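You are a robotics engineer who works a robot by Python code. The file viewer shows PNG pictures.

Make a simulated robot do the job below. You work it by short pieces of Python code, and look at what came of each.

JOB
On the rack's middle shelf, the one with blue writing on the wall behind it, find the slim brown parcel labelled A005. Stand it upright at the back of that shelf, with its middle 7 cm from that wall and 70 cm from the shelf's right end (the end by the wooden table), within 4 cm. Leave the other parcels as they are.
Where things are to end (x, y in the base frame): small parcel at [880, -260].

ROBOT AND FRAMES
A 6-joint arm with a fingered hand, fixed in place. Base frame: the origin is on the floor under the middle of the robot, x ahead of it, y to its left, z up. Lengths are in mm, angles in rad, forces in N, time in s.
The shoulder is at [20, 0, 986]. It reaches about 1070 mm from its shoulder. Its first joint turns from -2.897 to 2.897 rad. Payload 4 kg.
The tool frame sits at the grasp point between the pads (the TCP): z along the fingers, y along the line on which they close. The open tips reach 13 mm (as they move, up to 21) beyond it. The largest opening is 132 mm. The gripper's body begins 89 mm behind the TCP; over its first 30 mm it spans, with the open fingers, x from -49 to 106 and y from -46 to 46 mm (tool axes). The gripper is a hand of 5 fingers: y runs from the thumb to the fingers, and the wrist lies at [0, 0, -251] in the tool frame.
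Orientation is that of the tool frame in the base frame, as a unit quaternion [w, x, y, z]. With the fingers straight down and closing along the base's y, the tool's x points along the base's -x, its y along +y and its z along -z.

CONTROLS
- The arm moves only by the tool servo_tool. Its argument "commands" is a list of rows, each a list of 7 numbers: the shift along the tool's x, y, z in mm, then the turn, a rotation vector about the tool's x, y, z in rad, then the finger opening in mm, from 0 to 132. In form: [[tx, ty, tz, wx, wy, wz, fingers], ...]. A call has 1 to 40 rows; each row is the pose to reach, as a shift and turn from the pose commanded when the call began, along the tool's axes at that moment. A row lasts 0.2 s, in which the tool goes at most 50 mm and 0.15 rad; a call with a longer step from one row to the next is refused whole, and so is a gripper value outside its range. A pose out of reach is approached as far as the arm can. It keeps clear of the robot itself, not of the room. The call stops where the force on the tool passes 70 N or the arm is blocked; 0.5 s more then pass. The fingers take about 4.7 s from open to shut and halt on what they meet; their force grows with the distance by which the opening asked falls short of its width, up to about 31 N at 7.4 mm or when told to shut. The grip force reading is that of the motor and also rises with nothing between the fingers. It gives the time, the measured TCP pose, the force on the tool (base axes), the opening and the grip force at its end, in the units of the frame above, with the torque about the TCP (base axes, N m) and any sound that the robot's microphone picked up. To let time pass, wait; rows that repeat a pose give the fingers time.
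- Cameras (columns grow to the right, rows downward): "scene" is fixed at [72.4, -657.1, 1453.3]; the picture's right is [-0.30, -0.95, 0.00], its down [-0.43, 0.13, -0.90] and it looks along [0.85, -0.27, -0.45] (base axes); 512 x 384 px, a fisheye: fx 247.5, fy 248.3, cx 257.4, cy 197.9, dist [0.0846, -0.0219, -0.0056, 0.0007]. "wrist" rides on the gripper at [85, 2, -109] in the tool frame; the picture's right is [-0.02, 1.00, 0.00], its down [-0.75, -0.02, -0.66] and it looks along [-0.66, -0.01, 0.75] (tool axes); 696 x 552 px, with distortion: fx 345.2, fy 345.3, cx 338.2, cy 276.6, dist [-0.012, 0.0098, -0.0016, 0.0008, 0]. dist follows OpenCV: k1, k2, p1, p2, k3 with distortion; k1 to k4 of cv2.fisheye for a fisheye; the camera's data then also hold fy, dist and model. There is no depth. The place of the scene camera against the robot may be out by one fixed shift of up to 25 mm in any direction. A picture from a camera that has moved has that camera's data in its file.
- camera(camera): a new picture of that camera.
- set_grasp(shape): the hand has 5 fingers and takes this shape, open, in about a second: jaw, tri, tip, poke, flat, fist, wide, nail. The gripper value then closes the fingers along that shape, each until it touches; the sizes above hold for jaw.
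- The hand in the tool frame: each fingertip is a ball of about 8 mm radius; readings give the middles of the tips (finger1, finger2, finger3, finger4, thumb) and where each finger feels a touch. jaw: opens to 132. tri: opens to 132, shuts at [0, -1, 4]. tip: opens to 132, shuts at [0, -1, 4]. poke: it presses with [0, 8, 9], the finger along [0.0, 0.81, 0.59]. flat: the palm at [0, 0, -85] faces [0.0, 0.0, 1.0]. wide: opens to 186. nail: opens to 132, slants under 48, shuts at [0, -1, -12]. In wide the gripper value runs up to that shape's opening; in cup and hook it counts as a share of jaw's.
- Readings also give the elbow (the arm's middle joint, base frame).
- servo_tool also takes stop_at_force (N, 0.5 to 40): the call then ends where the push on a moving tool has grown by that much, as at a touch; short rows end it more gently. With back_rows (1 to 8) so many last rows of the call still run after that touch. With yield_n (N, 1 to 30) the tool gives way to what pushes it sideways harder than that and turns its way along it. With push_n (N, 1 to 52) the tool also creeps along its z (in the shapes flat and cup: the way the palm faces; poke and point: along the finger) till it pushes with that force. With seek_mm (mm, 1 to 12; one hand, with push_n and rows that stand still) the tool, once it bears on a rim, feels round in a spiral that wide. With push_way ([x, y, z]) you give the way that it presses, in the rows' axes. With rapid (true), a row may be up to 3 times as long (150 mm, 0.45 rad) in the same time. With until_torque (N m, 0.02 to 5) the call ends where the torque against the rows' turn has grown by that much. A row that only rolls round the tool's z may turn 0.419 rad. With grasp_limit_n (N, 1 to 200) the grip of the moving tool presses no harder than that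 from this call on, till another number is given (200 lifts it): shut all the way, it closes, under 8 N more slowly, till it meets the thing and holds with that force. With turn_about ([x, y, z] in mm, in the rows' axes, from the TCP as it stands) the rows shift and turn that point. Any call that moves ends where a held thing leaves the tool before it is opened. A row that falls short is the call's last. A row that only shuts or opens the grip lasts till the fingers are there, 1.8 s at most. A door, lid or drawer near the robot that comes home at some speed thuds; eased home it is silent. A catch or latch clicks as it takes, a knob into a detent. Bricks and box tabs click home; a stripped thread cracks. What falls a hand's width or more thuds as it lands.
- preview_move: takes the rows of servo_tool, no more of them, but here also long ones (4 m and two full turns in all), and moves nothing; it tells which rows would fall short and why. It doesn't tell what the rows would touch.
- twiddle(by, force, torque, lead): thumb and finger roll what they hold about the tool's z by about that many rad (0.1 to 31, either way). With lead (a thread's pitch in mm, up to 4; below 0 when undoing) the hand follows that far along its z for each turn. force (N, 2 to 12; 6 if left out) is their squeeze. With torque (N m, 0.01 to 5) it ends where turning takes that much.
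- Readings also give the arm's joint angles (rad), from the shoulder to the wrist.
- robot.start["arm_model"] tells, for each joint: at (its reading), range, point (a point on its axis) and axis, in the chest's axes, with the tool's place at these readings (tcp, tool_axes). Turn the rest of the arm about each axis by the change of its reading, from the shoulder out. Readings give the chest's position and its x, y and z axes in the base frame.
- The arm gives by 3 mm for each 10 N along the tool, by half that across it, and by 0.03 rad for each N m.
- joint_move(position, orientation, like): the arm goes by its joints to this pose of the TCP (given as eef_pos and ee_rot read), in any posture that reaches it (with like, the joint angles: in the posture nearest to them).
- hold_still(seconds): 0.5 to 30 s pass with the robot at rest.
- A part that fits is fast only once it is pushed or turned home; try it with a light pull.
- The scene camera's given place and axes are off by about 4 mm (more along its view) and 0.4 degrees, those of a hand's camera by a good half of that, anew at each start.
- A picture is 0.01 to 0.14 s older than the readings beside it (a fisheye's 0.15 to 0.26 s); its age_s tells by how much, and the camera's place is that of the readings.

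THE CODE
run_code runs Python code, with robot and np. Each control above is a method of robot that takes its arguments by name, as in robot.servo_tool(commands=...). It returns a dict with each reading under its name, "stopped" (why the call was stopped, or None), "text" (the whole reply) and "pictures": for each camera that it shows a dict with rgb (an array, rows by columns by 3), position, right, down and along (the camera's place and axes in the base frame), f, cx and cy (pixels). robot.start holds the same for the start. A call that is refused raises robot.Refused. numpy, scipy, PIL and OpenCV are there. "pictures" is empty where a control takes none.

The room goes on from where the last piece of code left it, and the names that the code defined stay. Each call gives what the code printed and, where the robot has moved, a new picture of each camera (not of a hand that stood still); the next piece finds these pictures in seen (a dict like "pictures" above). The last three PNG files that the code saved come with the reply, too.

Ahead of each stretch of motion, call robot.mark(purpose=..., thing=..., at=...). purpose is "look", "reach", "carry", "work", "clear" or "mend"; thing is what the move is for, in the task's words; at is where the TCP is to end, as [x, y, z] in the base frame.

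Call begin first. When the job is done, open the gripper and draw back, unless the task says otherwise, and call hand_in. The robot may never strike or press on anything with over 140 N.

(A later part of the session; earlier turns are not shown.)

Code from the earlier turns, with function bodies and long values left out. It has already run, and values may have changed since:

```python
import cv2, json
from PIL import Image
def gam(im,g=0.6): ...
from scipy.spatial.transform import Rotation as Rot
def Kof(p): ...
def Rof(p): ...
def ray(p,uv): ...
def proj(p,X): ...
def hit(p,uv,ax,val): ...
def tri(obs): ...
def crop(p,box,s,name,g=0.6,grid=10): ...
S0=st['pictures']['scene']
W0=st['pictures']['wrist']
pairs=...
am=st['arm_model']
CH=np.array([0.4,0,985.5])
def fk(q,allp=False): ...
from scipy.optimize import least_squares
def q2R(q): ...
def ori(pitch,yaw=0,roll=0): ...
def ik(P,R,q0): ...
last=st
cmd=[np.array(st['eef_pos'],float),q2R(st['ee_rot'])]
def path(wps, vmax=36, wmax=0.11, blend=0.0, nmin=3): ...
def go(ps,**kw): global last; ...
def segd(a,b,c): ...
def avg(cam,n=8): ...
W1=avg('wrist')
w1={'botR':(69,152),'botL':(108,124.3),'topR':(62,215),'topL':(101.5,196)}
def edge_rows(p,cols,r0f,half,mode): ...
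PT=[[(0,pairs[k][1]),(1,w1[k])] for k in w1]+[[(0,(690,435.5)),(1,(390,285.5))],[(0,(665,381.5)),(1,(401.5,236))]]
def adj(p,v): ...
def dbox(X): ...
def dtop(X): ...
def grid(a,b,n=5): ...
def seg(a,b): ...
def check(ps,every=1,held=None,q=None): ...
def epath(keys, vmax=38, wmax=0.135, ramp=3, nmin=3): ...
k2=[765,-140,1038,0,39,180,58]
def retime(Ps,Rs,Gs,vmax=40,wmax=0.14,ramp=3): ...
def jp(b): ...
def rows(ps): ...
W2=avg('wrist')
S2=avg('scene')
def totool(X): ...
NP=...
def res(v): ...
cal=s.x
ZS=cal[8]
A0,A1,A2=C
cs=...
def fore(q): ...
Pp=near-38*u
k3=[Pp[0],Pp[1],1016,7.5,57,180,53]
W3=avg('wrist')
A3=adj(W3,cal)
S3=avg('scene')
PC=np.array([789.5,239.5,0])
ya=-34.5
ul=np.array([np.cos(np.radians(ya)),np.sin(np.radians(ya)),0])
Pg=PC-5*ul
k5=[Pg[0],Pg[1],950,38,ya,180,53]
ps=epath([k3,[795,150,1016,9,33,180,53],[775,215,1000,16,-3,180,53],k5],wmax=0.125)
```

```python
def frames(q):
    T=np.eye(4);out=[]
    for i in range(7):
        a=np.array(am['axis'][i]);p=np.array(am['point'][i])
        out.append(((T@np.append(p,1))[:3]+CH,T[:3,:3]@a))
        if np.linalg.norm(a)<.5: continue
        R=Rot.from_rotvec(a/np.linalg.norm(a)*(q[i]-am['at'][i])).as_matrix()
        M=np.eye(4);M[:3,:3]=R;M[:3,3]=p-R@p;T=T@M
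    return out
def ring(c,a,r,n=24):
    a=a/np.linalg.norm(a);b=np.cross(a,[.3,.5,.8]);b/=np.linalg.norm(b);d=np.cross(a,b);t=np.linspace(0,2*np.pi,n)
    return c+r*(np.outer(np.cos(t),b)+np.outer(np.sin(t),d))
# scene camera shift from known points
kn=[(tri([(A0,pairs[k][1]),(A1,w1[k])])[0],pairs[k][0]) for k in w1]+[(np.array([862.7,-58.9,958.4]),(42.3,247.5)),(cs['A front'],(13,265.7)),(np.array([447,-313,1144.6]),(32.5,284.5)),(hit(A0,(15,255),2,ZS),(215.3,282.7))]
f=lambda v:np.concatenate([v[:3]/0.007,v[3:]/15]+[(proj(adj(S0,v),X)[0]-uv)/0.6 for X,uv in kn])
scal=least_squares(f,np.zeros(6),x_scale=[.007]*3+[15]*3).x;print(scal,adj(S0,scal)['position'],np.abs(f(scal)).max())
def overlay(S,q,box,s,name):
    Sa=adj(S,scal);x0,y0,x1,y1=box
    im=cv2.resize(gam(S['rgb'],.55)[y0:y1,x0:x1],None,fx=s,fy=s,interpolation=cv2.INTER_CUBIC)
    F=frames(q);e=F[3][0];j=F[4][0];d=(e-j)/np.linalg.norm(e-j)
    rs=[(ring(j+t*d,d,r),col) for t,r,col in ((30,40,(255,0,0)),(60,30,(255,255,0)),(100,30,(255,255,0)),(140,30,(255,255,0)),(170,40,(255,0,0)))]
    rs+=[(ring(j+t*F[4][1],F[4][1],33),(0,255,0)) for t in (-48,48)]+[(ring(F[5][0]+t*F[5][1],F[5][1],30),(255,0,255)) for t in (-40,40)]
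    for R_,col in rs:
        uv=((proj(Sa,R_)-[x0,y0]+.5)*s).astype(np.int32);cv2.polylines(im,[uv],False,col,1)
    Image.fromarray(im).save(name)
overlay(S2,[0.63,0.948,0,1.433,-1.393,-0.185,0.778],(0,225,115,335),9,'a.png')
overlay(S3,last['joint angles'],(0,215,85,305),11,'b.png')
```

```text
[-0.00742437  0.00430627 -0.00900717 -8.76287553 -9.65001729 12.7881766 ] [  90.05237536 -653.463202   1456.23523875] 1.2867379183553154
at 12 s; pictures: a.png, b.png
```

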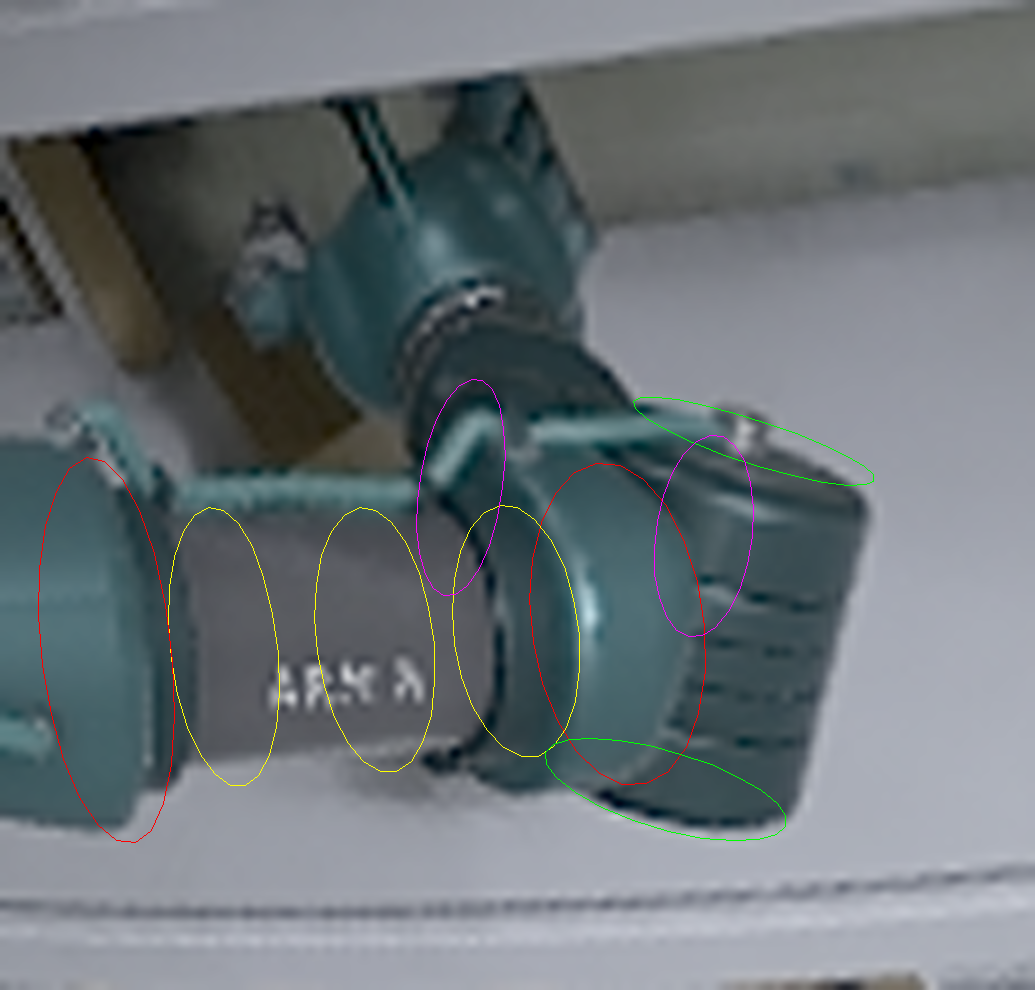

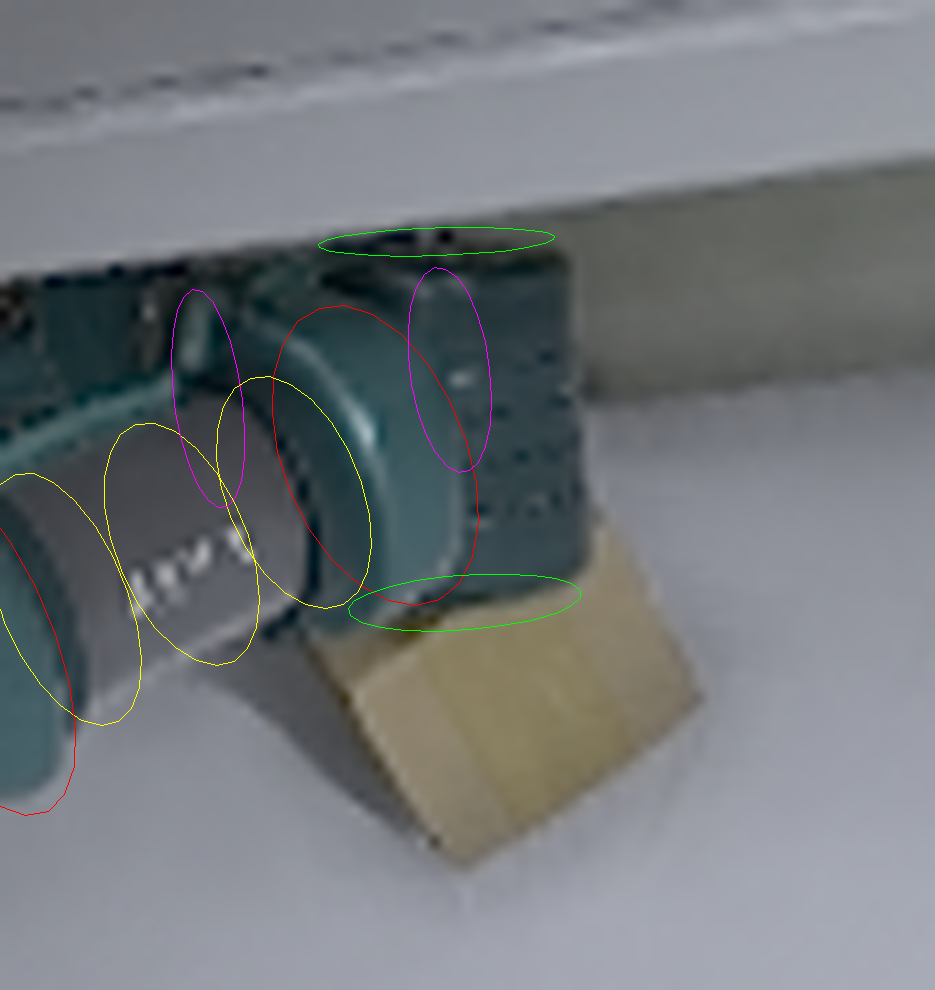

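```python
Sa=adj(S0,scal)
print('beam',[hit(A0,(60,473),0,x).round(1) for x in (538,544)],[hit(Sa,(50,233.7),0,x).round(1) for x in (538,544)],hit(A1,(340,386),0,944),'front',hit(A1,(340,38),2,ZS),hit(A0,(338,178),2,ZS))
def dtop(X):
    X=np.atleast_2d(X);d=np.stack([541-X[:,0],1192-X[:,2]],1)
    return (np.linalg.norm(np.maximum(d,0),axis=1)+np.minimum(d.max(1),0)).min()
Pg=PC-12*ul
k5=[Pg[0],Pg[1],938,38,ya,180,132]
ps=epath([k3,[790,98,1020,-1,48,180,53],[748,170,1000,3,18,180,85],[758,225,972,17,-15,180,115],k5],wmax=0.13,vmax=34)
q5=check(ps)
```

```text
beam [array([ 538., -372., 1198.]), array([ 544. , -376.6, 1195.9])] [array([ 538. , -345.1, 1198.8]), array([ 544. , -340.9, 1195.4])] [ 944.          207.54167376 1191.02842865] front [545.72339432 124.66523041 879.8753071 ] [ 543.67917594 -243.66482898  879.8753071 ]
 0 [ 848   94 1017] q[ 0.28  1.07  1.07 -1.25 -0.08  1.03] e0 j5[ 665 -184 1057] | top: fore 70 wr 135 hand 110 cam 42 | box: wr 72 hand 18 cam 118
 1 [ 825   95 1019] q[ 0.28  1.01  1.26 -1.27 -0.18  0.91] e0 j5[ 636 -180 1047] | top: fore 71 wr 145 hand 116 cam 48 | box: wr 67 hand 14 cam 114
 2 [ 792   98 1020] q[ 0.28  0.94  1.53 -1.3  -0.35  0.72] e0 j5[ 590 -165 1033] | top: fore 80 wr 159 hand 121 cam 56 | box: wr 75 hand 8 cam 111
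 3 [ 773  109 1018] q[ 0.24  0.86  1.74 -1.23 -0.52  0.63] e0 j5[ 551 -130 1039] | top: fore 88 wr 153 hand 123 cam 57 | box: wr 107 hand 35 cam 124
 4 [ 761  128 1013] q[ 0.17  0.8   1.89 -1.13 -0.71  0.62] e0 j5[ 524  -85 1046] | top: fore 97 wr 147 hand 128 cam 61 | box: wr 141 hand 62 cam 142
 5 [ 752  149 1007] q[ 0.06  0.74  1.99 -0.94 -0.9   0.74] e0 j5[ 504  -31 1058] | top: fore 103 wr 139 hand 131 cam 63 | box: wr 175 hand 89 cam 162
 6 [ 748  167 1001] q[-0.08  0.68  2.04 -0.52 -1.04  1.1 ] e0 j5[ 485   39 1080] | top: fore 108 wr 126 hand 133 cam 66 | box: wr 205 hand 109 cam 182
 7 [748 181 996] q[-0.28  0.66  2.04  0.13 -1.05  1.69] e0 j5[ 466  129 1090] | top: fore 118 wr 126 hand 135 cam 67 | box: wr 228 hand 124 cam 198
 8 [750 194 991] q[-0.43  0.69  2.    0.57 -0.91  2.08] e0 j5[ 454  199 1084] | top: fore 131 wr 139 hand 135 cam 67 | box: wr 248 hand 138 cam 213
 9 [752 205 985] q[-0.52  0.72  1.93  0.75 -0.72  2.23] e0 j5[ 450  247 1081] | top: fore 137 wr 144 hand 134 cam 65 | box: wr 266 hand 151 cam 227
10 [755 215 979] q[-0.58  0.75  1.83  0.84 -0.52  2.28] e0 j5[ 452  286 1083] | top: fore 136 wr 141 hand 132 cam 64 | box: wr 283 hand 160 cam 239
11 [758 224 973] q[-0.63  0.78  1.72  0.89 -0.32  2.28] e0 j5[ 460  319 1087] | top: fore 129 wr 132 hand 131 cam 63 | box: wr 297 hand 168 cam 249
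12 [762 232 965] q[-0.65  0.81  1.6   0.92 -0.13  2.26] e0 j5[ 474  346 1093] | top: fore 117 wr 119 hand 130 cam 63 | box: wr 307 hand 173 cam 255
13 [767 238 956] q[-0.66  0.85  1.46  0.93  0.06  2.22] e0 j5[ 493  366 1101] | top: fore 100 wr 102 hand 129 cam 63 | box: wr 314 hand 175 cam 258
14 [773 243 947] q[-0.65  0.89  1.31  0.94  0.24  2.17] e0 j5[ 516  380 1110] | top: fore 83 wr 86 hand 128 cam 65 | box: wr 318 hand 175 cam 256
15 [777 245 941] q[-0.65  0.93  1.2   0.95  0.36  2.13] e0 j5[ 533  386 1115] | top: fore 72 wr 78 hand 129 cam 67 | box: wr 318 hand 175 cam 252
16 [780 246 938] q[-0.64  0.95  1.14  0.96  0.42  2.11] e0 j5[ 542  388 1117] | top: fore 68 wr 75 hand 129 cam 69 | box: wr 317 hand 176 cam 249
at 12 s; pictures: none, as the robot has not moved
```

```python
ps=epath([k3,[800,115,1020,1.5,47,180,53],[770,185,994,11,16,180,90],[768,228,966,22,-15,180,125],k5],wmax=0.115,vmax=30)
q5=check(ps)
```

```text
0 [ 849   96 1017] q[ 0.27  1.06  1.07 -1.24 -0.08  1.04] e0 j5[ 665 -181 1059] | top: fore 69 wr 133 hand 109 cam 41 | box: wr 73 hand 19 cam 119
 1 [ 830  102 1019] q[ 0.27  1.    1.26 -1.23 -0.18  0.92] e0 j5[ 638 -170 1054] | top: fore 66 wr 138 hand 113 cam 45 | box: wr 71 hand 16 cam 116
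 2 [ 803  113 1020] q[ 0.25  0.92  1.51 -1.22 -0.34  0.78] e0 j5[ 597 -147 1049] | top: fore 70 wr 143 hand 117 cam 50 | box: wr 85 hand 14 cam 118
 3 [ 790  127 1018] q[ 0.2   0.85  1.68 -1.13 -0.49  0.74] e0 j5[ 567 -110 1057] | top: fore 73 wr 135 hand 118 cam 50 | box: wr 110 hand 37 cam 128
 4 [ 782  143 1013] q[ 0.13  0.78  1.8  -0.99 -0.63  0.78] e0 j5[ 544  -69 1070] | top: fore 77 wr 122 hand 118 cam 51 | box: wr 137 hand 61 cam 141
 5 [ 776  158 1007] q[ 0.04  0.72  1.88 -0.78 -0.74  0.91] e0 j5[ 525  -22 1085] | top: fore 80 wr 108 hand 119 cam 51 | box: wr 163 hand 83 cam 155
 6 [ 772  171 1001] q[-0.07  0.67  1.93 -0.5  -0.82  1.14] e0 j5[ 508   32 1101] | top: fore 82 wr 96 hand 120 cam 52 | box: wr 187 hand 102 cam 169
 7 [770 184 995] q[-0.19  0.64  1.95 -0.15 -0.83  1.44] e0 j5[ 494   92 1113] | top: fore 87 wr 93 hand 121 cam 53 | box: wr 208 hand 119 cam 183
 8 [769 194 989] q[-0.31  0.64  1.94  0.18 -0.78  1.73] e0 j5[ 482  150 1115] | top: fore 95 wr 97 hand 122 cam 54 | box: wr 227 hand 131 cam 197
 9 [769 204 984] q[-0.42  0.67  1.9   0.43 -0.67  1.94] e0 j5[ 474  200 1112] | top: fore 103 wr 105 hand 124 cam 56 | box: wr 245 hand 143 cam 210
10 [768 212 979] q[-0.5   0.7   1.84  0.6  -0.54  2.08] e0 j5[ 470  244 1108] | top: fore 108 wr 110 hand 125 cam 57 | box: wr 262 hand 154 cam 222
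11 [768 220 973] q[-0.56  0.73  1.76  0.72 -0.39  2.16] e0 j5[ 471  281 1105] | top: fore 110 wr 112 hand 126 cam 59 | box: wr 278 hand 162 cam 233
12 [768 227 967] q[-0.6   0.77  1.67  0.8  -0.23  2.2 ] e0 j5[ 476  312 1104] | top: fore 108 wr 109 hand 127 cam 60 | box: wr 291 hand 169 cam 243
13 [769 233 960] q[-0.63  0.8   1.56  0.85 -0.07  2.2 ] e0 j5[ 486  339 1106] | top: fore 101 wr 103 hand 127 cam 62 | box: wr 303 hand 172 cam 250
14 [772 238 953] q[-0.64  0.85  1.44  0.89  0.1   2.19] e0 j5[ 501  360 1109] | top: fore 90 wr 92 hand 128 cam 63 | box: wr 310 hand 173 cam 254
15 [775 243 946] q[-0.65  0.89  1.3   0.92  0.26  2.16] e0 j5[ 520  376 1113] | top: fore 78 wr 82 hand 128 cam 65 | box: wr 315 hand 175 cam 253
16 [778 245 941] q[-0.64  0.93  1.2   0.94  0.37  2.13] e0 j5[ 534  385 1116] | top: fore 71 wr 76 hand 128 cam 67 | box: wr 317 hand 175 cam 251
17 [780 246 938] q[-0.64  0.95  1.14  0.96  0.42  2.11] e0 j5[ 542  388 1117] | top: fore 68 wr 75 hand 129 cam 69 | box: wr 317 hand 176 cam 249
at 12 s; pictures: none, as the robot has not moved
```

```python
ps=[(P,R,float(min(132,53+6*(i+1)))) for i,(P,R,g) in enumerate(ps)]
robot.mark(purpose="mend",thing="slim brown parcel A005",at=[float(v) for v in k5[:3]])
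r=go(ps)
if not r['stopped']:
    last=robot.set_grasp(shape='tri');print(last['text'])
W4=avg('wrist');A4=adj(W4,cal)
crop(W4,(0,0,696,552),2,'a.png',0.5,20)
```

```text
clock: 15.6
eef_pos: [778.4, 246.2, 938.5]
ee_rot: [0.128, 0.86, -0.266, 0.417]
contact_force: [-0.2, -0.4, 0.2]
moment: [0.02, 0.01, 0.03]
opening: 131.5
grasp_force: 0.0
shape: jaw
fingertips: [[35.3, 74.0, 5.5], [11.6, 74.1, 4.9], [-11.7, 73.3, 4.7], [-34.9, 73.9, 4.5], [0.1, -76.7, 3.5]]
joint angles: [-0.639, 0.942, 0.0, 1.15, 0.948, 0.422, 2.115]
elbow: [333.9, 232.7, 1220.4]
joints allow a turn about the tool's z of: [0.873, -5.061]
chest position: [0.4, 0.0, 985.5]
chest axes: [[1.0, 0.0, 0.0], [0.0, 1.0, 0.0], [0.0, 0.0, 1.0]]
clock: 16.5
eef_pos: [778.5, 246.3, 938.7]
ee_rot: [0.128, 0.86, -0.266, 0.417]
contact_force: [0.0, 0.3, 0.7]
moment: [-0.03, 0.0, -0.04]
opening: 132.1
grasp_force: 0.1
shape: tri
fingertips: [[34.7, 101.2, -10.6], [11.6, 74.1, 4.9], [-11.7, 73.3, 4.7], [-35.1, 99.7, -9.3], [0.1, -77.3, 3.2]]
joint angles: [-0.639, 0.942, 0.0, 1.15, 0.949, 0.421, 2.115]
elbow: [332.5, 235.4, 1221.2]
chest position: [0.4, 0.0, 985.5]
chest axes: [[1.0, 0.0, 0.0], [0.0, 1.0, 0.0], [0.0, 0.0, 1.0]]
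at 17 s; pictures: scene, wrist, a.png
```

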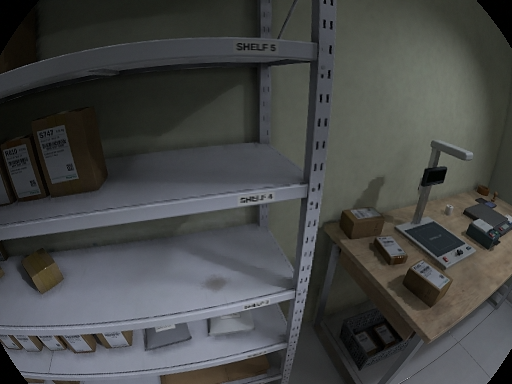

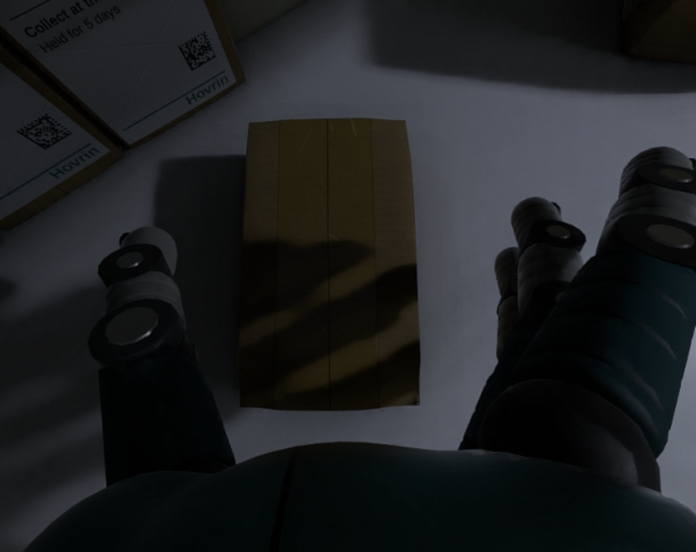

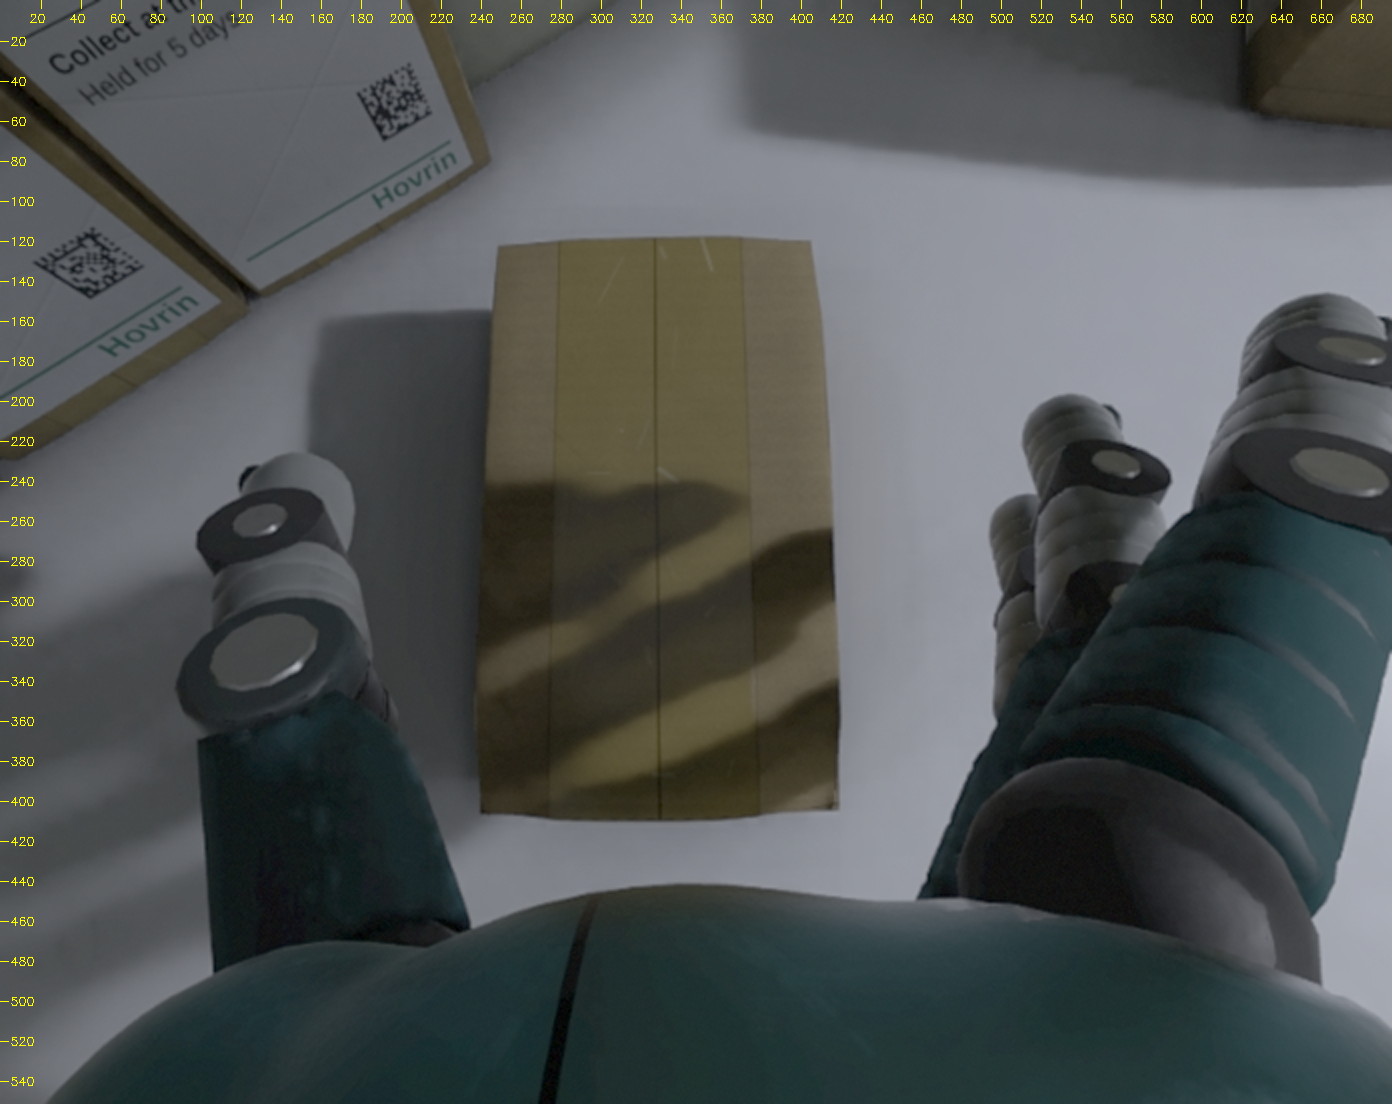

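```python
VW=[W0,W1,W2,W3,W4]
NP2={'topnear':[(3,(51.5,309.5)),(4,(418.5,404))],'topfar':[(3,(102.8,234.3)),(4,(240,406))],'Tcorner':[(3,(324,251)),(4,(244,79.5))],'Tqr':[(1,(356,231)),(3,(309,211)),(4,(196,50.5))],'Kqr':[(0,(665,381.5)),(1,(401.5,236)),(3,(265.5,164.5)),(4,(44.5,131))],'boxFL':[(1,(221,173)),(4,(623,55))],'beak':[(1,(299,291.5)),(2,(251.3,92.3)),(3,(433,126.5))]}
PT2=PT+[NP[k] for k in ('wing','tail','boxfar','boxR')]+list(NP2.values())
s=least_squares(res,cal,x_scale=[.004]*3+[2]*6);cal=s.x;print(cal.round(4),np.abs(s.fun).max())
C=[adj(w,cal) for w in VW];ZS=cal[8];A0,A1,A2,A3,A4=C
for k,o in NP2.items():
    X,e=tri([(C[i],u_) for i,u_ in o]);print(k,X.round(1),e)
for z in (908,911):
    Q=np.array([hit(A4,uv,2,z) for uv in ((240,406),(418.5,404),(404.5,120),(248.5,122.5))]);print(Q.round(1))
    d=(Q[2]+Q[3]-Q[0]-Q[1])/2;print(z,'centre',Q.mean(0),'len',np.linalg.norm(d),'yaw',np.degrees(np.arctan2(d[1],d[0])),'w',np.linalg.norm(Q[0]-Q[1]),np.linalg.norm(Q[2]-Q[3]))
    print('bottom corner z',hit(A3,(252,337),0,Q[2][0]),hit(A3,(252,337),1,Q[2][1]),hit(A3,(245,315),1,Q[2][1]),hit(A3,(71,330),1,Q[1][1]))
print(proj(A4,np.array(last['eef_pos'])+np.array(last['fingertips'])@q2R(last['ee_rot']).T))
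```

```text
[ -0.0008  -0.0012  -0.0025   0.1079   2.2785   1.1138 556.1072 944.9785
 878.9338] 2.2864705639289746
topnear [707.  251.2 908.3] [array([ 0., -0.]), array([0., 0.])]
topfar [752.6 317.3 910.3] [array([-0.6,  0.3]), array([-0.9, -0.8])]
Tcorner [922.1 220.  876.3] [array([-0. ,  0.1]), array([-0.1, -0.1])]
Tqr [920.1 238.8 912.6] [array([0.7, 0.2]), array([0.6, 0.7]), array([ 1.1, -0.9])]
Kqr [917.  325.7 919.5] [array([-1.2, -0.5]), array([0.3, 0.5]), array([-0.4, -0.1]), array([-0.6,  0.3])]
boxFL [793.8  12.7 877.1] [array([ 0.4, -0.5]), array([ 1.2, -1.6])]
beak [ 948.8  136.1 1023. ] [array([0.2, 0.3]), array([-0.1,  0. ]), array([0.5, 1.1])]
[[752.1 317.9 908. ]
 [706.9 251.2 908. ]
 [823.7 171.2 908. ]
 [870.4 238.7 908. ]]
908 centre [788.30365233 244.75628785 908.        ] len 141.95041178946067 yaw -34.11208874335362 w 80.57031592783828 82.07660864264473
bottom corner z [823.70048853 163.61205506 884.39049818] [824.54881338 171.21596872 873.27065201] [825.5813798  171.21596872 902.95021818] [705.56975558 251.2146275  881.75273256]
[[752.1 316.9 911. ]
 [707.7 251.4 911. ]
 [822.3 172.9 911. ]
 [868.2 239.1 911. ]]
911 centre [787.57676077 245.08090714 911.        ] len 139.33916862830864 yaw -34.11208874335362 w 79.08818788180996 80.56677164881802
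bottom corner z [822.32245588 151.26013431 902.45375675] [824.73595428 172.89339603 870.81760816] [825.77918188 172.89339603 900.80361366] [705.48414539 251.42044266 881.55825805]
[[666.61116426 179.02661847]
 [528.15409464 219.51899145]
 [507.65816308 267.07733746]
 [563.61776535 327.57611844]
 [144.39195303 252.31018236]]
at 17 s; pictures: none, as the robot has not moved
```

```python
PC=np.array([788.5,244.3,0]);ya=-34.1;ul=np.array([np.cos(np.radians(ya)),np.sin(np.radians(ya)),0])
Rg=Rot.from_rotvec(-np.radians(3)*ul).as_matrix()@ori(50,ya,180)
Pg=PC+5*ul+[0,0,898]
print((Pg+np.array(last['fingertips'])@Rg.T).round(1))
ps=path([(cmd[0],cmd[1],132),(Pg,Rg,102)],vmax=11,wmax=0.06)
check(ps)
```

```text
[[753.2 148.  933.7]
 [761.2 173.6 905.6]
 [746.4 183.7 890.7]
 [709.2 176.8 887.8]
 [837.6 304.1 891.6]]
 0 [781 246 935] q[-0.63  0.95  1.13  0.95  0.44  2.1 ] e0 j5[ 545  387 1117] | top: fore 66 wr 75 hand 131 cam 71 | box: wr 315 hand 175 cam 246
 1 [783 245 928] q[-0.62  0.96  1.11  0.93  0.48  2.09] e0 j5[ 552  383 1117] | top: fore 64 wr 75 hand 134 cam 76 | box: wr 312 hand 174 cam 240
 2 [786 244 918] q[-0.61  0.98  1.06  0.91  0.53  2.06] e0 j5[ 564  378 1116] | top: fore 62 wr 76 hand 140 cam 84 | box: wr 306 hand 172 cam 231
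 3 [789 243 908] q[-0.59  1.    1.01  0.89  0.6   2.03] e0 j5[ 576  373 1115] | top: fore 61 wr 77 hand 146 cam 93 | box: wr 300 hand 171 cam 223
 4 [792 242 901] q[-0.58  1.02  0.98  0.88  0.64  2.01] e0 j5[ 584  370 1113] | top: fore 61 wr 79 hand 151 cam 99 | box: wr 296 hand 170 cam 218
 5 [793 241 898] q[-0.58  1.03  0.96  0.88  0.66  1.99] e0 j5[ 588  368 1112] | top: fore 61 wr 80 hand 153 cam 102 | box: wr 294 hand 169 cam 215
at 17 s; pictures: none, as the robot has not moved
```

```python
robot.mark(purpose="reach",thing="slim brown parcel A005",at=Pg.tolist())
r=go(ps,stop_at_force=4)
if not r['stopped']:
    r=go([(cmd[0],cmd[1],60.)],grasp_limit_n=18)
W5=avg('wrist');A5=adj(W5,cal)
crop(W5,(0,0,696,552),2,'a.png',0.5,20)
```

```text
clock: 18.9
eef_pos: [790.5, 241.8, 898.1]
ee_rot: [0.125, 0.9, -0.267, 0.321]
contact_force: [-0.1, 0.0, -0.2]
moment: [-0.01, 0.02, 0.02]
opening: 103.3
grasp_force: 4.9
shape: tri
fingertips: [[34.8, 98.3, -8.0], [11.4, 57.8, 6.1], [-12.1, 58.0, 6.0], [-34.6, 99.5, -9.7], [-0.1, -60.4, 3.7]]
joint angles: [-0.576, 1.026, 0.0, 0.965, 0.881, 0.658, 1.993]
elbow: [363.7, 222.5, 1186.8]
joints allow a turn about the tool's z of: [0.873, -4.887]
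chest position: [0.4, 0.0, 985.5]
chest axes: [[1.0, 0.0, 0.0], [0.0, 1.0, 0.0], [0.0, 0.0, 1.0]]
clock: 20.4
eef_pos: [790.4, 241.9, 898.4]
ee_rot: [0.125, 0.9, -0.267, 0.321]
contact_force: [1.2, -0.2, 0.8]
mean force: [0.09, 0.01, 0.14]
moment: [0.02, -0.04, -0.01]
opening: 79.2
grasp_force: 18.0
shape: tri
fingertips: [[35.2, 88.9, -0.9], [12.3, 47.7, 5.4], [-11.5, 46.1, 5.1], [-34.7, 90.8, -3.1], [0.1, -53.5, 3.0]]
touch: [-, [12.1, 41.9, 5.4], [-11.4, 41.8, 5.3], -, [-1.2, -44.8, 4.0]]
joint angles: [-0.576, 1.026, 0.0, 0.965, 0.88, 0.656, 1.995]
elbow: [364.6, 224.4, 1189.7]
joints allow a turn about the tool's z of: [0.873, -4.887]
chest position: [0.4, 0.0, 985.5]
chest axes: [[1.0, 0.0, 0.0], [0.0, 1.0, 0.0], [0.0, 0.0, 1.0]]
at 20 s; pictures: scene, wrist, a.png
```

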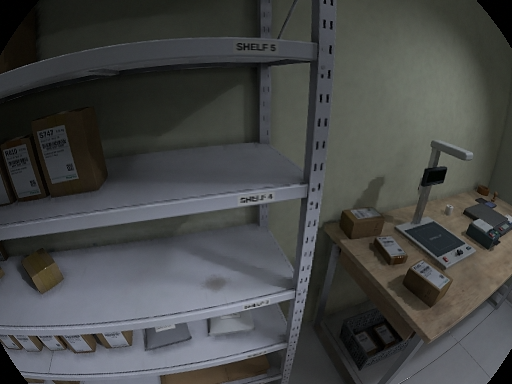

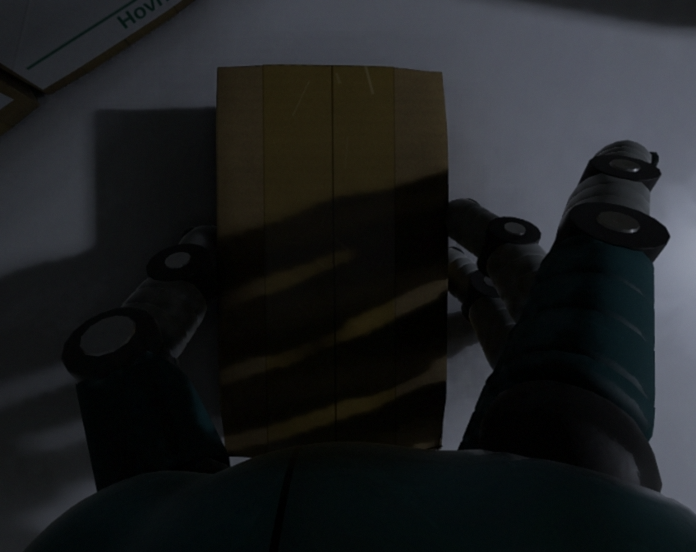

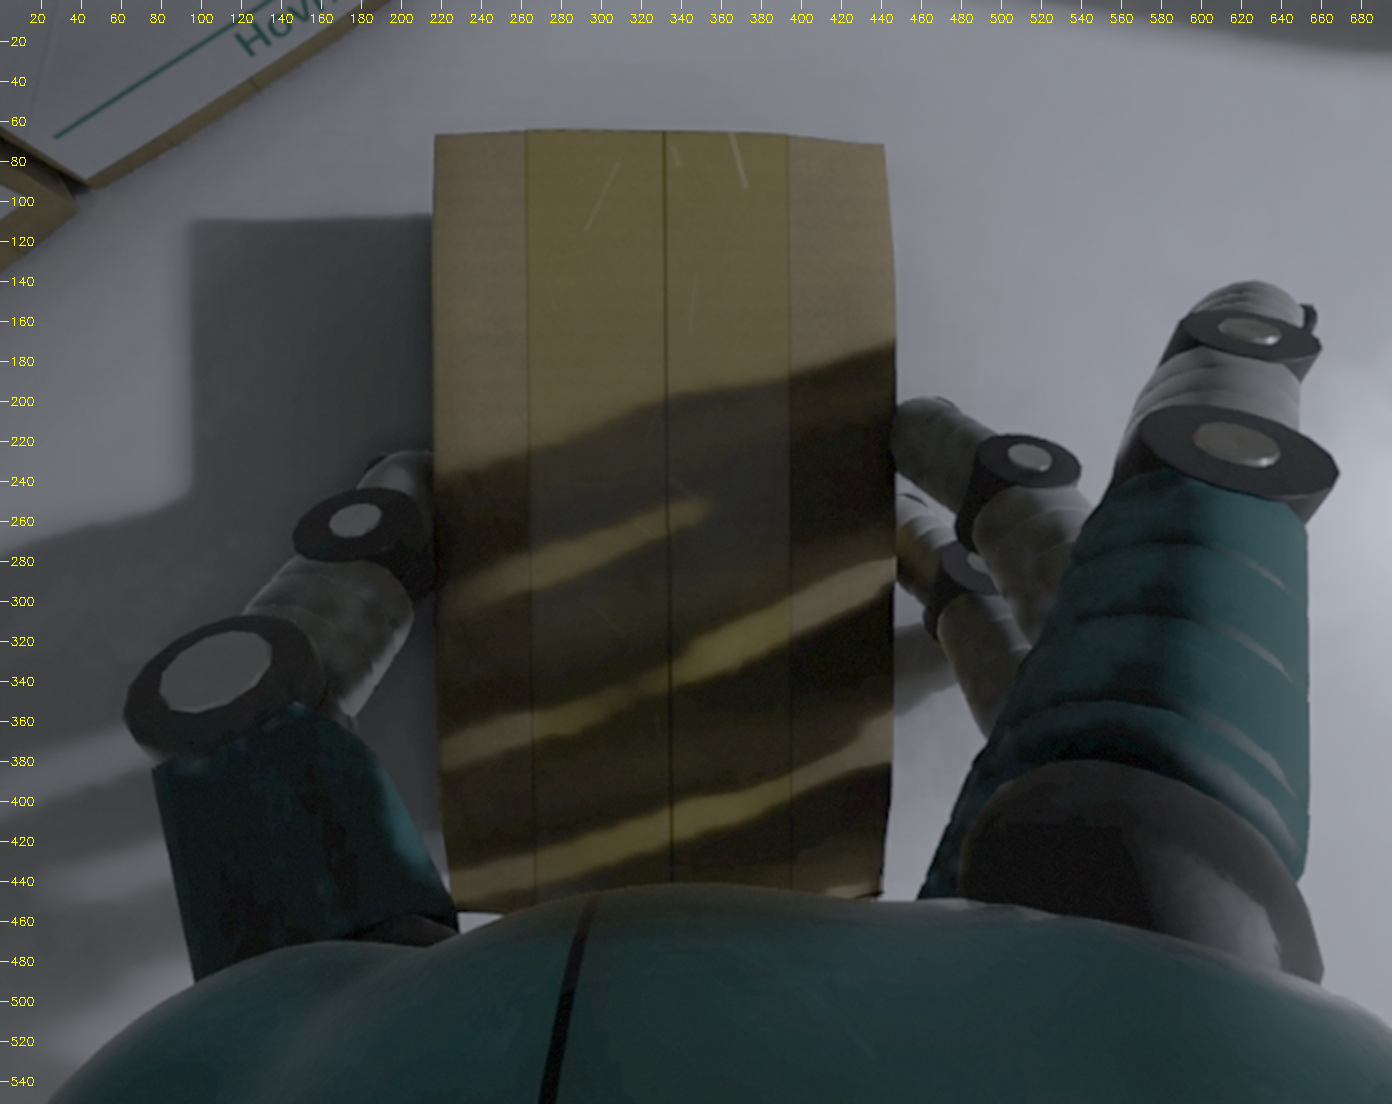

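```python
uv5=((225,455),(440.5,446),(441,71.5),(217,66.5))
Q=np.array([hit(A5,uv,2,908.5) for uv in uv5]);print(Q.round(1))
d=(Q[2]+Q[3]-Q[0]-Q[1])/2;print(Q.mean(0),np.linalg.norm(d),np.degrees(np.arctan2(d[1],d[0])))
up=-d/np.linalg.norm(d);nx=np.array([0,0,-1.]);Rp=np.array([nx,np.cross(up,nx),up]).T   # parcel axes: x label side, z top
Pc=Q.mean(0)-[0,0,15.2]
QL=(Q-Pc)@Rp;print(QL.round(1))
Pt,Rt=np.array(last['eef_pos']),q2R(last['ee_rot'])
Rtp=Rt.T@Rp;ptp=Rt.T@(Pc-Pt);print(ptp,Rtp.round(3))
HELD=ptp+grid([-15,-42,-72],[15,42,72],4)@Rtp.T
HAND=np.vstack([grid([-51,-50,-138],[51,50,-10]),grid([-45,45,-55],[45,100,8],3),grid([-14,-80,-58],[14,-50,8],3)])
def place(yaw,xy=(879,-260),z=951):
    R=Rot.from_euler('z',yaw,degrees=True).as_matrix()@Rtp.T;return np.array([xy[0],xy[1],z])-R@ptp,R
def eul(R):
    z=R[:,2];p=np.degrees(-np.arcsin(z[2]));y=np.degrees(np.arctan2(z[1],z[0]));M=ori(p,y,0).T@R
    return p,y,np.degrees(np.arctan2(M[1,0],M[0,0]))
for yw in (20,24,27,30,33):
    P,R=place(yw);print(yw,np.round(eul(R),1),end=' ');check([(P,R,60)],held=HELD,q=[.55,1.1,0,.8,-1.0,.5,-1.8])
kg=[*cmd[0],*eul(cmd[1]),60];kg[5]%=360;print(kg)
k6=[778,236,985,23,-28,178,60]
ps=epath([kg,k6],vmax=22,wmax=.1);q6=check(ps,held=HELD)
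k7=[868,-264,985,30,27,0,60]
ps2=epath([k6,[762,110,1025,6,-12,130,60],[775,-70,1058,0,12,85,60],[835,-235,1040,13,26,32,60],k7]);print(len(ps2));q7=check(ps2,held=HELD,q=q6)
```

```text
| top: fore 74 wr 74 hand 116 cam 186 | box: wr 167 hand 37 cam 124 | held: box 105 top 169 xmax 910 zmin 879 hx 923
27 [40.2 29.9 -0.3]  0 [ 874 -261  948] q[ 0.57  1.26  0.36 -1.04  0.67 -1.65] e6 j5[ 626 -389 1111] | top: fore 81 wr 81 hand 116 cam 186 | box: wr 171 hand 40 cam 130 | held: box 105 top 169 xmax 911 zmin 879 hx 927
30 [40.2 32.9 -0.3]  0 [ 874 -261  948] q[ 0.58  1.26  0.37 -1.06  0.66 -1.67] e14 j5[ 624 -393 1108] | top: fore 84 wr 84 hand 116 cam 186 | box: wr 176 hand 43 cam 135 | held: box 105 top 169 xmax 913 zmin 879 hx 930
33 [40.2 35.9 -0.3]  0 [ 874 -261  948] q[ 0.58  1.26  0.37 -1.09  0.66 -1.7 ] e23 j5[ 622 -397 1106] | top: fore 86 wr 86 hand 116 cam 186 | box: wr 181 hand 44 cam 141 | held: box 105 top 169 xmax 914 zmin 879 hx 933
[np.float64(792.6403016731125), np.float64(241.4968050271838), np.float64(898.0), np.float64(49.90651212834533), np.float64(-37.66900410213893), np.float64(175.33886873346026), 60]
 0 [792 241 904] q[-0.58  1.01  0.99  0.88  0.62  2.  ] e0 j5[ 581  370 1114] | top: fore 60 wr 78 hand 149 cam 97 | box: wr 296 hand 126 cam 220 | held: box 160 top 276 xmax 874 zmin 882 hx 849
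 1 [790 240 915] q[-0.6   0.98  1.06  0.9   0.54  2.02] e0 j5[ 568  373 1116] | top: fore 61 wr 76 hand 141 cam 86 | box: wr 300 hand 126 cam 229 | held: box 160 top 260 xmax 872 zmin 889 hx 846
 2 [787 239 933] q[-0.62  0.95  1.15  0.92  0.42  2.04] e0 j5[ 550  377 1117] | top: fore 64 wr 75 hand 130 cam 72 | box: wr 306 hand 127 cam 242 | held: box 159 top 236 xmax 870 zmin 899 hx 842
 3 [784 238 950] q[-0.64  0.92  1.23  0.95  0.31  2.07] e0 j5[ 532  379 1117] | top: fore 70 wr 76 hand 120 cam 59 | box: wr 311 hand 130 cam 253 | held: box 159 top 213 xmax 868 zmin 910 hx 837
 4 [781 237 968] q[-0.65  0.89  1.3   0.97  0.19  2.1 ] e0 j5[ 516  379 1115] | top: fore 78 wr 81 hand 112 cam 48 | box: wr 315 hand 136 cam 261 | held: box 160 top 190 xmax 864 zmin 921 hx 831
 5 [779 236 979] q[-0.66  0.87  1.35  0.99  0.11  2.13] e0 j5[ 507  379 1112] | top: fore 85 wr 87 hand 107 cam 42 | box: wr 317 hand 142 cam 266 | held: box 162 top 174 xmax 862 zmin 929 hx 828
 6 [778 236 985] q[-0.67  0.87  1.37  1.01  0.08  2.14] e0 j5[ 502  379 1111] | top: fore 88 wr 89 hand 105 cam 39 | box: wr 318 hand 142 cam 269 | held: box 164 top 167 xmax 860 zmin 932 hx 826
29
 0 [777 232 987] q[-0.66  0.86  1.4   1.01  0.05  2.12] e0 j5[ 499  374 1110] | top: fore 91 wr 92 hand 103 cam 38 | box: wr 315 hand 139 cam 268 | held: box 162 top 164 xmax 859 zmin 933 hx 823
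 1 [774 223 990] q[-0.66  0.84  1.46  1.01 -0.02  2.07] e0 j5[ 493  364 1107] | top: fore 96 wr 97 hand 100 cam 37 | box: wr 309 hand 133 cam 265 | held: box 160 top 156 xmax 856 zmin 932 hx 818
 2 [771 210 996] q[-0.64  0.82  1.54  1.01 -0.11  1.99] e0 j5[ 485  348 1103] | top: fore 103 wr 104 hand 96 cam 36 | box: wr 297 hand 117 cam 261 | held: box 154 top 145 xmax 851 zmin 932 hx 810
 3 [ 768  194 1001] q[-0.62  0.79  1.62  1.   -0.21  1.92] e0 j5[ 478  328 1099] | top: fore 110 wr 111 hand 92 cam 37 | box: wr 285 hand 103 cam 255 | held: box 144 top 135 xmax 847 zmin 932 hx 802
 4 [ 766  178 1007] q[-0.6   0.77  1.7   0.99 -0.31  1.83] e0 j5[ 473  307 1097] | top: fore 114 wr 117 hand 89 cam 39 | box: wr 271 hand 95 cam 247 | held: box 131 top 126 xmax 842 zmin 934 hx 796
 5 [ 764  160 1012] q[-0.56  0.74  1.77  0.98 -0.41  1.74] e0 j5[ 469  283 1095] | top: fore 118 wr 121 hand 79 cam 43 | box: wr 257 hand 94 cam 239 | held: box 117 top 118 xmax 839 zmin 937 hx 789
 6 [ 763  141 1017] q[-0.52  0.72  1.84  0.96 -0.52  1.64] e0 j5[ 466  256 1094] | top: fore 119 wr 123 hand 69 cam 48 | box: wr 242 hand 91 cam 230 | held: box 105 top 111 xmax 835 zmin 941 hx 784
 7 [ 762  121 1022] q[-0.47  0.7   1.9   0.92 -0.63  1.51] e0 j5[ 465  226 1095] | top: fore 119 wr 123 hand 60 cam 54 | box: wr 227 hand 85 cam 220 | held: box 96 top 106 xmax 832 zmin 947 hx 779
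 8 [ 762  100 1028] q[-0.41  0.67  1.95  0.85 -0.73  1.36] e0 j5[ 466  193 1100] | top: fore 115 wr 119 hand 53 cam 60 | box: wr 211 hand 79 cam 208 | held: box 84 top 101 xmax 829 zmin 954 hx 777
 9 [ 763   76 1033] q[-0.33  0.64  2.    0.72 -0.85  1.15] e0 j5[ 467  151 1107] | top: fore 110 wr 112 hand 46 cam 66 | box: wr 193 hand 62 cam 190 | held: box 68 top 97 xmax 829 zmin 962 hx 777
10 [ 764   50 1040] q[-0.21  0.6   2.03  0.49 -0.95  0.85] e0 j5[ 470   98 1118] | top: fore 102 wr 103 hand 40 cam 73 | box: wr 174 hand 41 cam 172 | held: box 47 top 94 xmax 829 zmin 972 hx 778
11 [ 766   24 1046] q[-0.07  0.58  2.04  0.13 -1.01  0.43] e0 j5[ 473   31 1127] | top: fore 95 wr 95 hand 36 cam 81 | box: wr 154 hand 26 cam 153 | held: box 28 top 91 xmax 829 zmin 983 hx 778
12 [ 768   -4 1051] q[ 0.09  0.59  2.03 -0.3  -1.01 -0.06] e0 j5[ 475  -42 1125] | top: fore 94 wr 94 hand 33 cam 90 | box: wr 136 hand 11 cam 133 | held: box 34 top 90 xmax 828 zmin 993 hx 782
13 [ 771  -31 1055] q[ 0.23  0.62  2.   -0.63 -0.94 -0.45] e0 j5[ 477 -105 1116] | top: fore 97 wr 99 hand 33 cam 100 | box: wr 120 hand 15 cam 112 | held: box 45 top 91 xmax 827 zmin 1004 hx 786
14 [ 774  -58 1058] q[ 0.32  0.66  1.95 -0.83 -0.85 -0.72] e0 j5[ 479 -154 1107] | top: fore 101 wr 105 hand 33 cam 111 | box: wr 113 hand 18 cam 92 | held: box 53 top 93 xmax 826 zmin 1012 hx 790
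15 [ 777  -83 1058] q[ 0.4   0.69  1.89 -0.94 -0.75 -0.9 ] e0 j5[ 482 -194 1100] | top: fore 104 wr 109 hand 28 cam 117 | box: wr 114 hand 18 cam 74 | held: box 47 top 85 xmax 827 zmin 1006 hx 794
16 [ 783 -109 1057] q[ 0.46  0.72  1.81 -1.   -0.65 -1.04] e0 j5[ 486 -230 1098] | top: fore 103 wr 109 hand 26 cam 122 | box: wr 123 hand 17 cam 61 | held: box 40 top 78 xmax 830 zmin 999 hx 800
17 [ 790 -135 1056] q[ 0.51  0.75  1.72 -1.03 -0.54 -1.14] e0 j5[ 493 -264 1099] | top: fore 99 wr 105 hand 25 cam 127 | box: wr 134 hand 18 cam 43 | held: box 32 top 72 xmax 837 zmin 991 hx 809
18 [ 799 -160 1054] q[ 0.55  0.79  1.62 -1.04 -0.43 -1.21] e0 j5[ 501 -295 1102] | top: fore 93 wr 99 hand 26 cam 132 | box: wr 145 hand 27 cam 33 | held: box 26 top 67 xmax 844 zmin 984 hx 820
19 [ 808 -183 1051] q[ 0.58  0.83  1.51 -1.05 -0.32 -1.28] e0 j5[ 511 -322 1105] | top: fore 87 wr 92 hand 29 cam 136 | box: wr 155 hand 36 cam 49 | held: box 39 top 64 xmax 853 zmin 977 hx 832
20 [ 817 -204 1048] q[ 0.61  0.86  1.39 -1.05 -0.22 -1.34] e0 j5[ 521 -346 1109] | top: fore 80 wr 85 hand 34 cam 139 | box: wr 164 hand 55 cam 62 | held: box 56 top 63 xmax 862 zmin 971 hx 844
21 [ 826 -221 1045] q[ 0.62  0.9   1.28 -1.05 -0.13 -1.4 ] e0 j5[ 532 -366 1113] | top: fore 73 wr 79 hand 41 cam 143 | box: wr 174 hand 68 cam 71 | held: box 66 top 63 xmax 871 zmin 965 hx 856
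22 [ 834 -234 1041] q[ 0.63  0.93  1.18 -1.04 -0.05 -1.47] e0 j5[ 541 -378 1118] | top: fore 66 wr 74 hand 49 cam 146 | box: wr 181 hand 73 cam 81 | held: box 68 top 65 xmax 880 zmin 961 hx 867
23 [ 841 -243 1035] q[ 0.63  0.96  1.1  -1.02  0.02 -1.54] e0 j5[ 551 -386 1122] | top: fore 61 wr 70 hand 55 cam 150 | box: wr 186 hand 69 cam 90 | held: box 70 top 70 xmax 888 zmin 955 hx 878
24 [ 848 -251 1025] q[ 0.63  0.99  1.01 -1.01  0.11 -1.62] e0 j5[ 561 -392 1124] | top: fore 57 wr 68 hand 62 cam 156 | box: wr 188 hand 58 cam 103 | held: box 77 top 80 xmax 895 zmin 946 hx 887
25 [ 855 -258 1013] q[ 0.62  1.02  0.92 -0.99  0.19 -1.69] e0 j5[ 572 -395 1125] | top: fore 57 wr 67 hand 71 cam 163 | box: wr 189 hand 42 cam 116 | held: box 87 top 94 xmax 902 zmin 936 hx 897
26 [ 862 -262  999] q[ 0.61  1.06  0.83 -0.98  0.29 -1.76] e0 j5[ 584 -396 1124] | top: fore 58 wr 68 hand 82 cam 169 | box: wr 188 hand 35 cam 127 | held: box 98 top 110 xmax 908 zmin 926 hx 907
27 [ 866 -264  990] q[ 0.6   1.09  0.77 -0.97  0.35 -1.8 ] e0 j5[ 592 -395 1124] | top: fore 59 wr 68 hand 90 cam 173 | box: wr 185 hand 35 cam 130 | held: box 103 top 122 xmax 913 zmin 919 hx 913
28 [ 868 -264  985] q[ 0.6   1.1   0.73 -0.96  0.38 -1.82] e0 j5[ 597 -394 1123] | top: fore 60 wr 69 hand 94 cam 175 | box: wr 184 hand 38 cam 131 | held: box 105 top 129 xmax 915 zmin 915 hx 917
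at 20 s; pictures: none, as the robot has not moved
```

```python
print(QL.round(1),ptp.round(1))
robot.mark(purpose="carry",thing="slim brown parcel A005",at=k6[:3])
r=go(ps)
W6=avg('wrist');A6=adj(W6,cal)
crop(W6,(0,0,696,552),2,'a.png',0.5,20)
for yw in (20,22,23,24):
    P,R=place(yw);print(yw,np.round(eul(R),1),end=' ');check([(P,R,60)],held=HELD,q=[.55,1.1,0,.8,-1.0,.5,-1.8])
```

```text
[[-15.2 -40.4  71. ]
 [-15.2  40.4  70. ]
 [-15.2  41.  -70.1]
 [-15.2 -41.  -70.9]] [-5.8 -2.3  1.6]
clock: 22.3
eef_pos: [776.7, 236.6, 985.4]
ee_rot: [0.144, 0.813, -0.188, 0.533]
contact_force: [-0.6, -0.2, -0.8]
moment: [0.02, 0.02, 0.05]
opening: 79.1
grasp_force: 18.3
shape: tri
fingertips: [[35.3, 88.5, -1.2], [12.3, 47.7, 5.4], [-11.5, 46.1, 5.1], [-34.4, 79.1, 4.4], [0.1, -53.5, 3.0]]
touch: [-, [11.7, 41.7, 5.4], [-11.0, 41.1, 5.7], -, [-0.2, -44.5, 3.9]]
joint angles: [-0.668, 0.871, 0.0, 1.365, 1.009, 0.08, 2.138]
elbow: [316.0, 230.9, 1249.3]
joints allow a turn about the tool's z of: [0.873, -5.061]
chest position: [0.4, 0.0, 985.5]
chest axes: [[1.0, 0.0, 0.0], [0.0, 1.0, 0.0], [0.0, 0.0, 1.0]]
20 [40.2 22.9 -0.3]  0 [ 874 -260  948] q[ 0.54  1.09  0.76 -0.79  0.52 -1.83] e0 j5[ 617 -357 1126] | top: fore 54 wr 66 hand 116 cam 186 | box: wr 160 hand 35 cam 116 | held: box 105 top 169 xmax 907 zmin 879 hx 919
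22 [40.2 24.9 -0.3]  0 [ 874 -260  948] q[ 0.55  1.13  0.67 -0.85  0.56 -1.8 ] e0 j5[ 620 -367 1122] | top: fore 62 wr 70 hand 116 cam 186 | box: wr 163 hand 36 cam 120 | held: box 105 top 169 xmax 909 zmin 879 hx 921
23 [40.2 25.9 -0.3]  0 [ 874 -260  948] q[ 0.55  1.15  0.62 -0.89  0.59 -1.77] e0 j5[ 622 -372 1120] | top: fore 67 wr 72 hand 116 cam 186 | box: wr 165 hand 36 cam 122 | held: box 105 top 169 xmax 909 zmin 879 hx 922
24 [40.2 26.9 -0.3]  0 [ 874 -260  948] q[ 0.56  1.18  0.54 -0.93  0.62 -1.74] e0 j5[ 624 -378 1118] | top: fore 74 wr 74 hand 116 cam 186 | box: wr 167 hand 37 cam 124 | held: box 105 top 169 xmax 910 zmin 879 hx 923
at 22 s; pictures: scene, wrist, a.png
```

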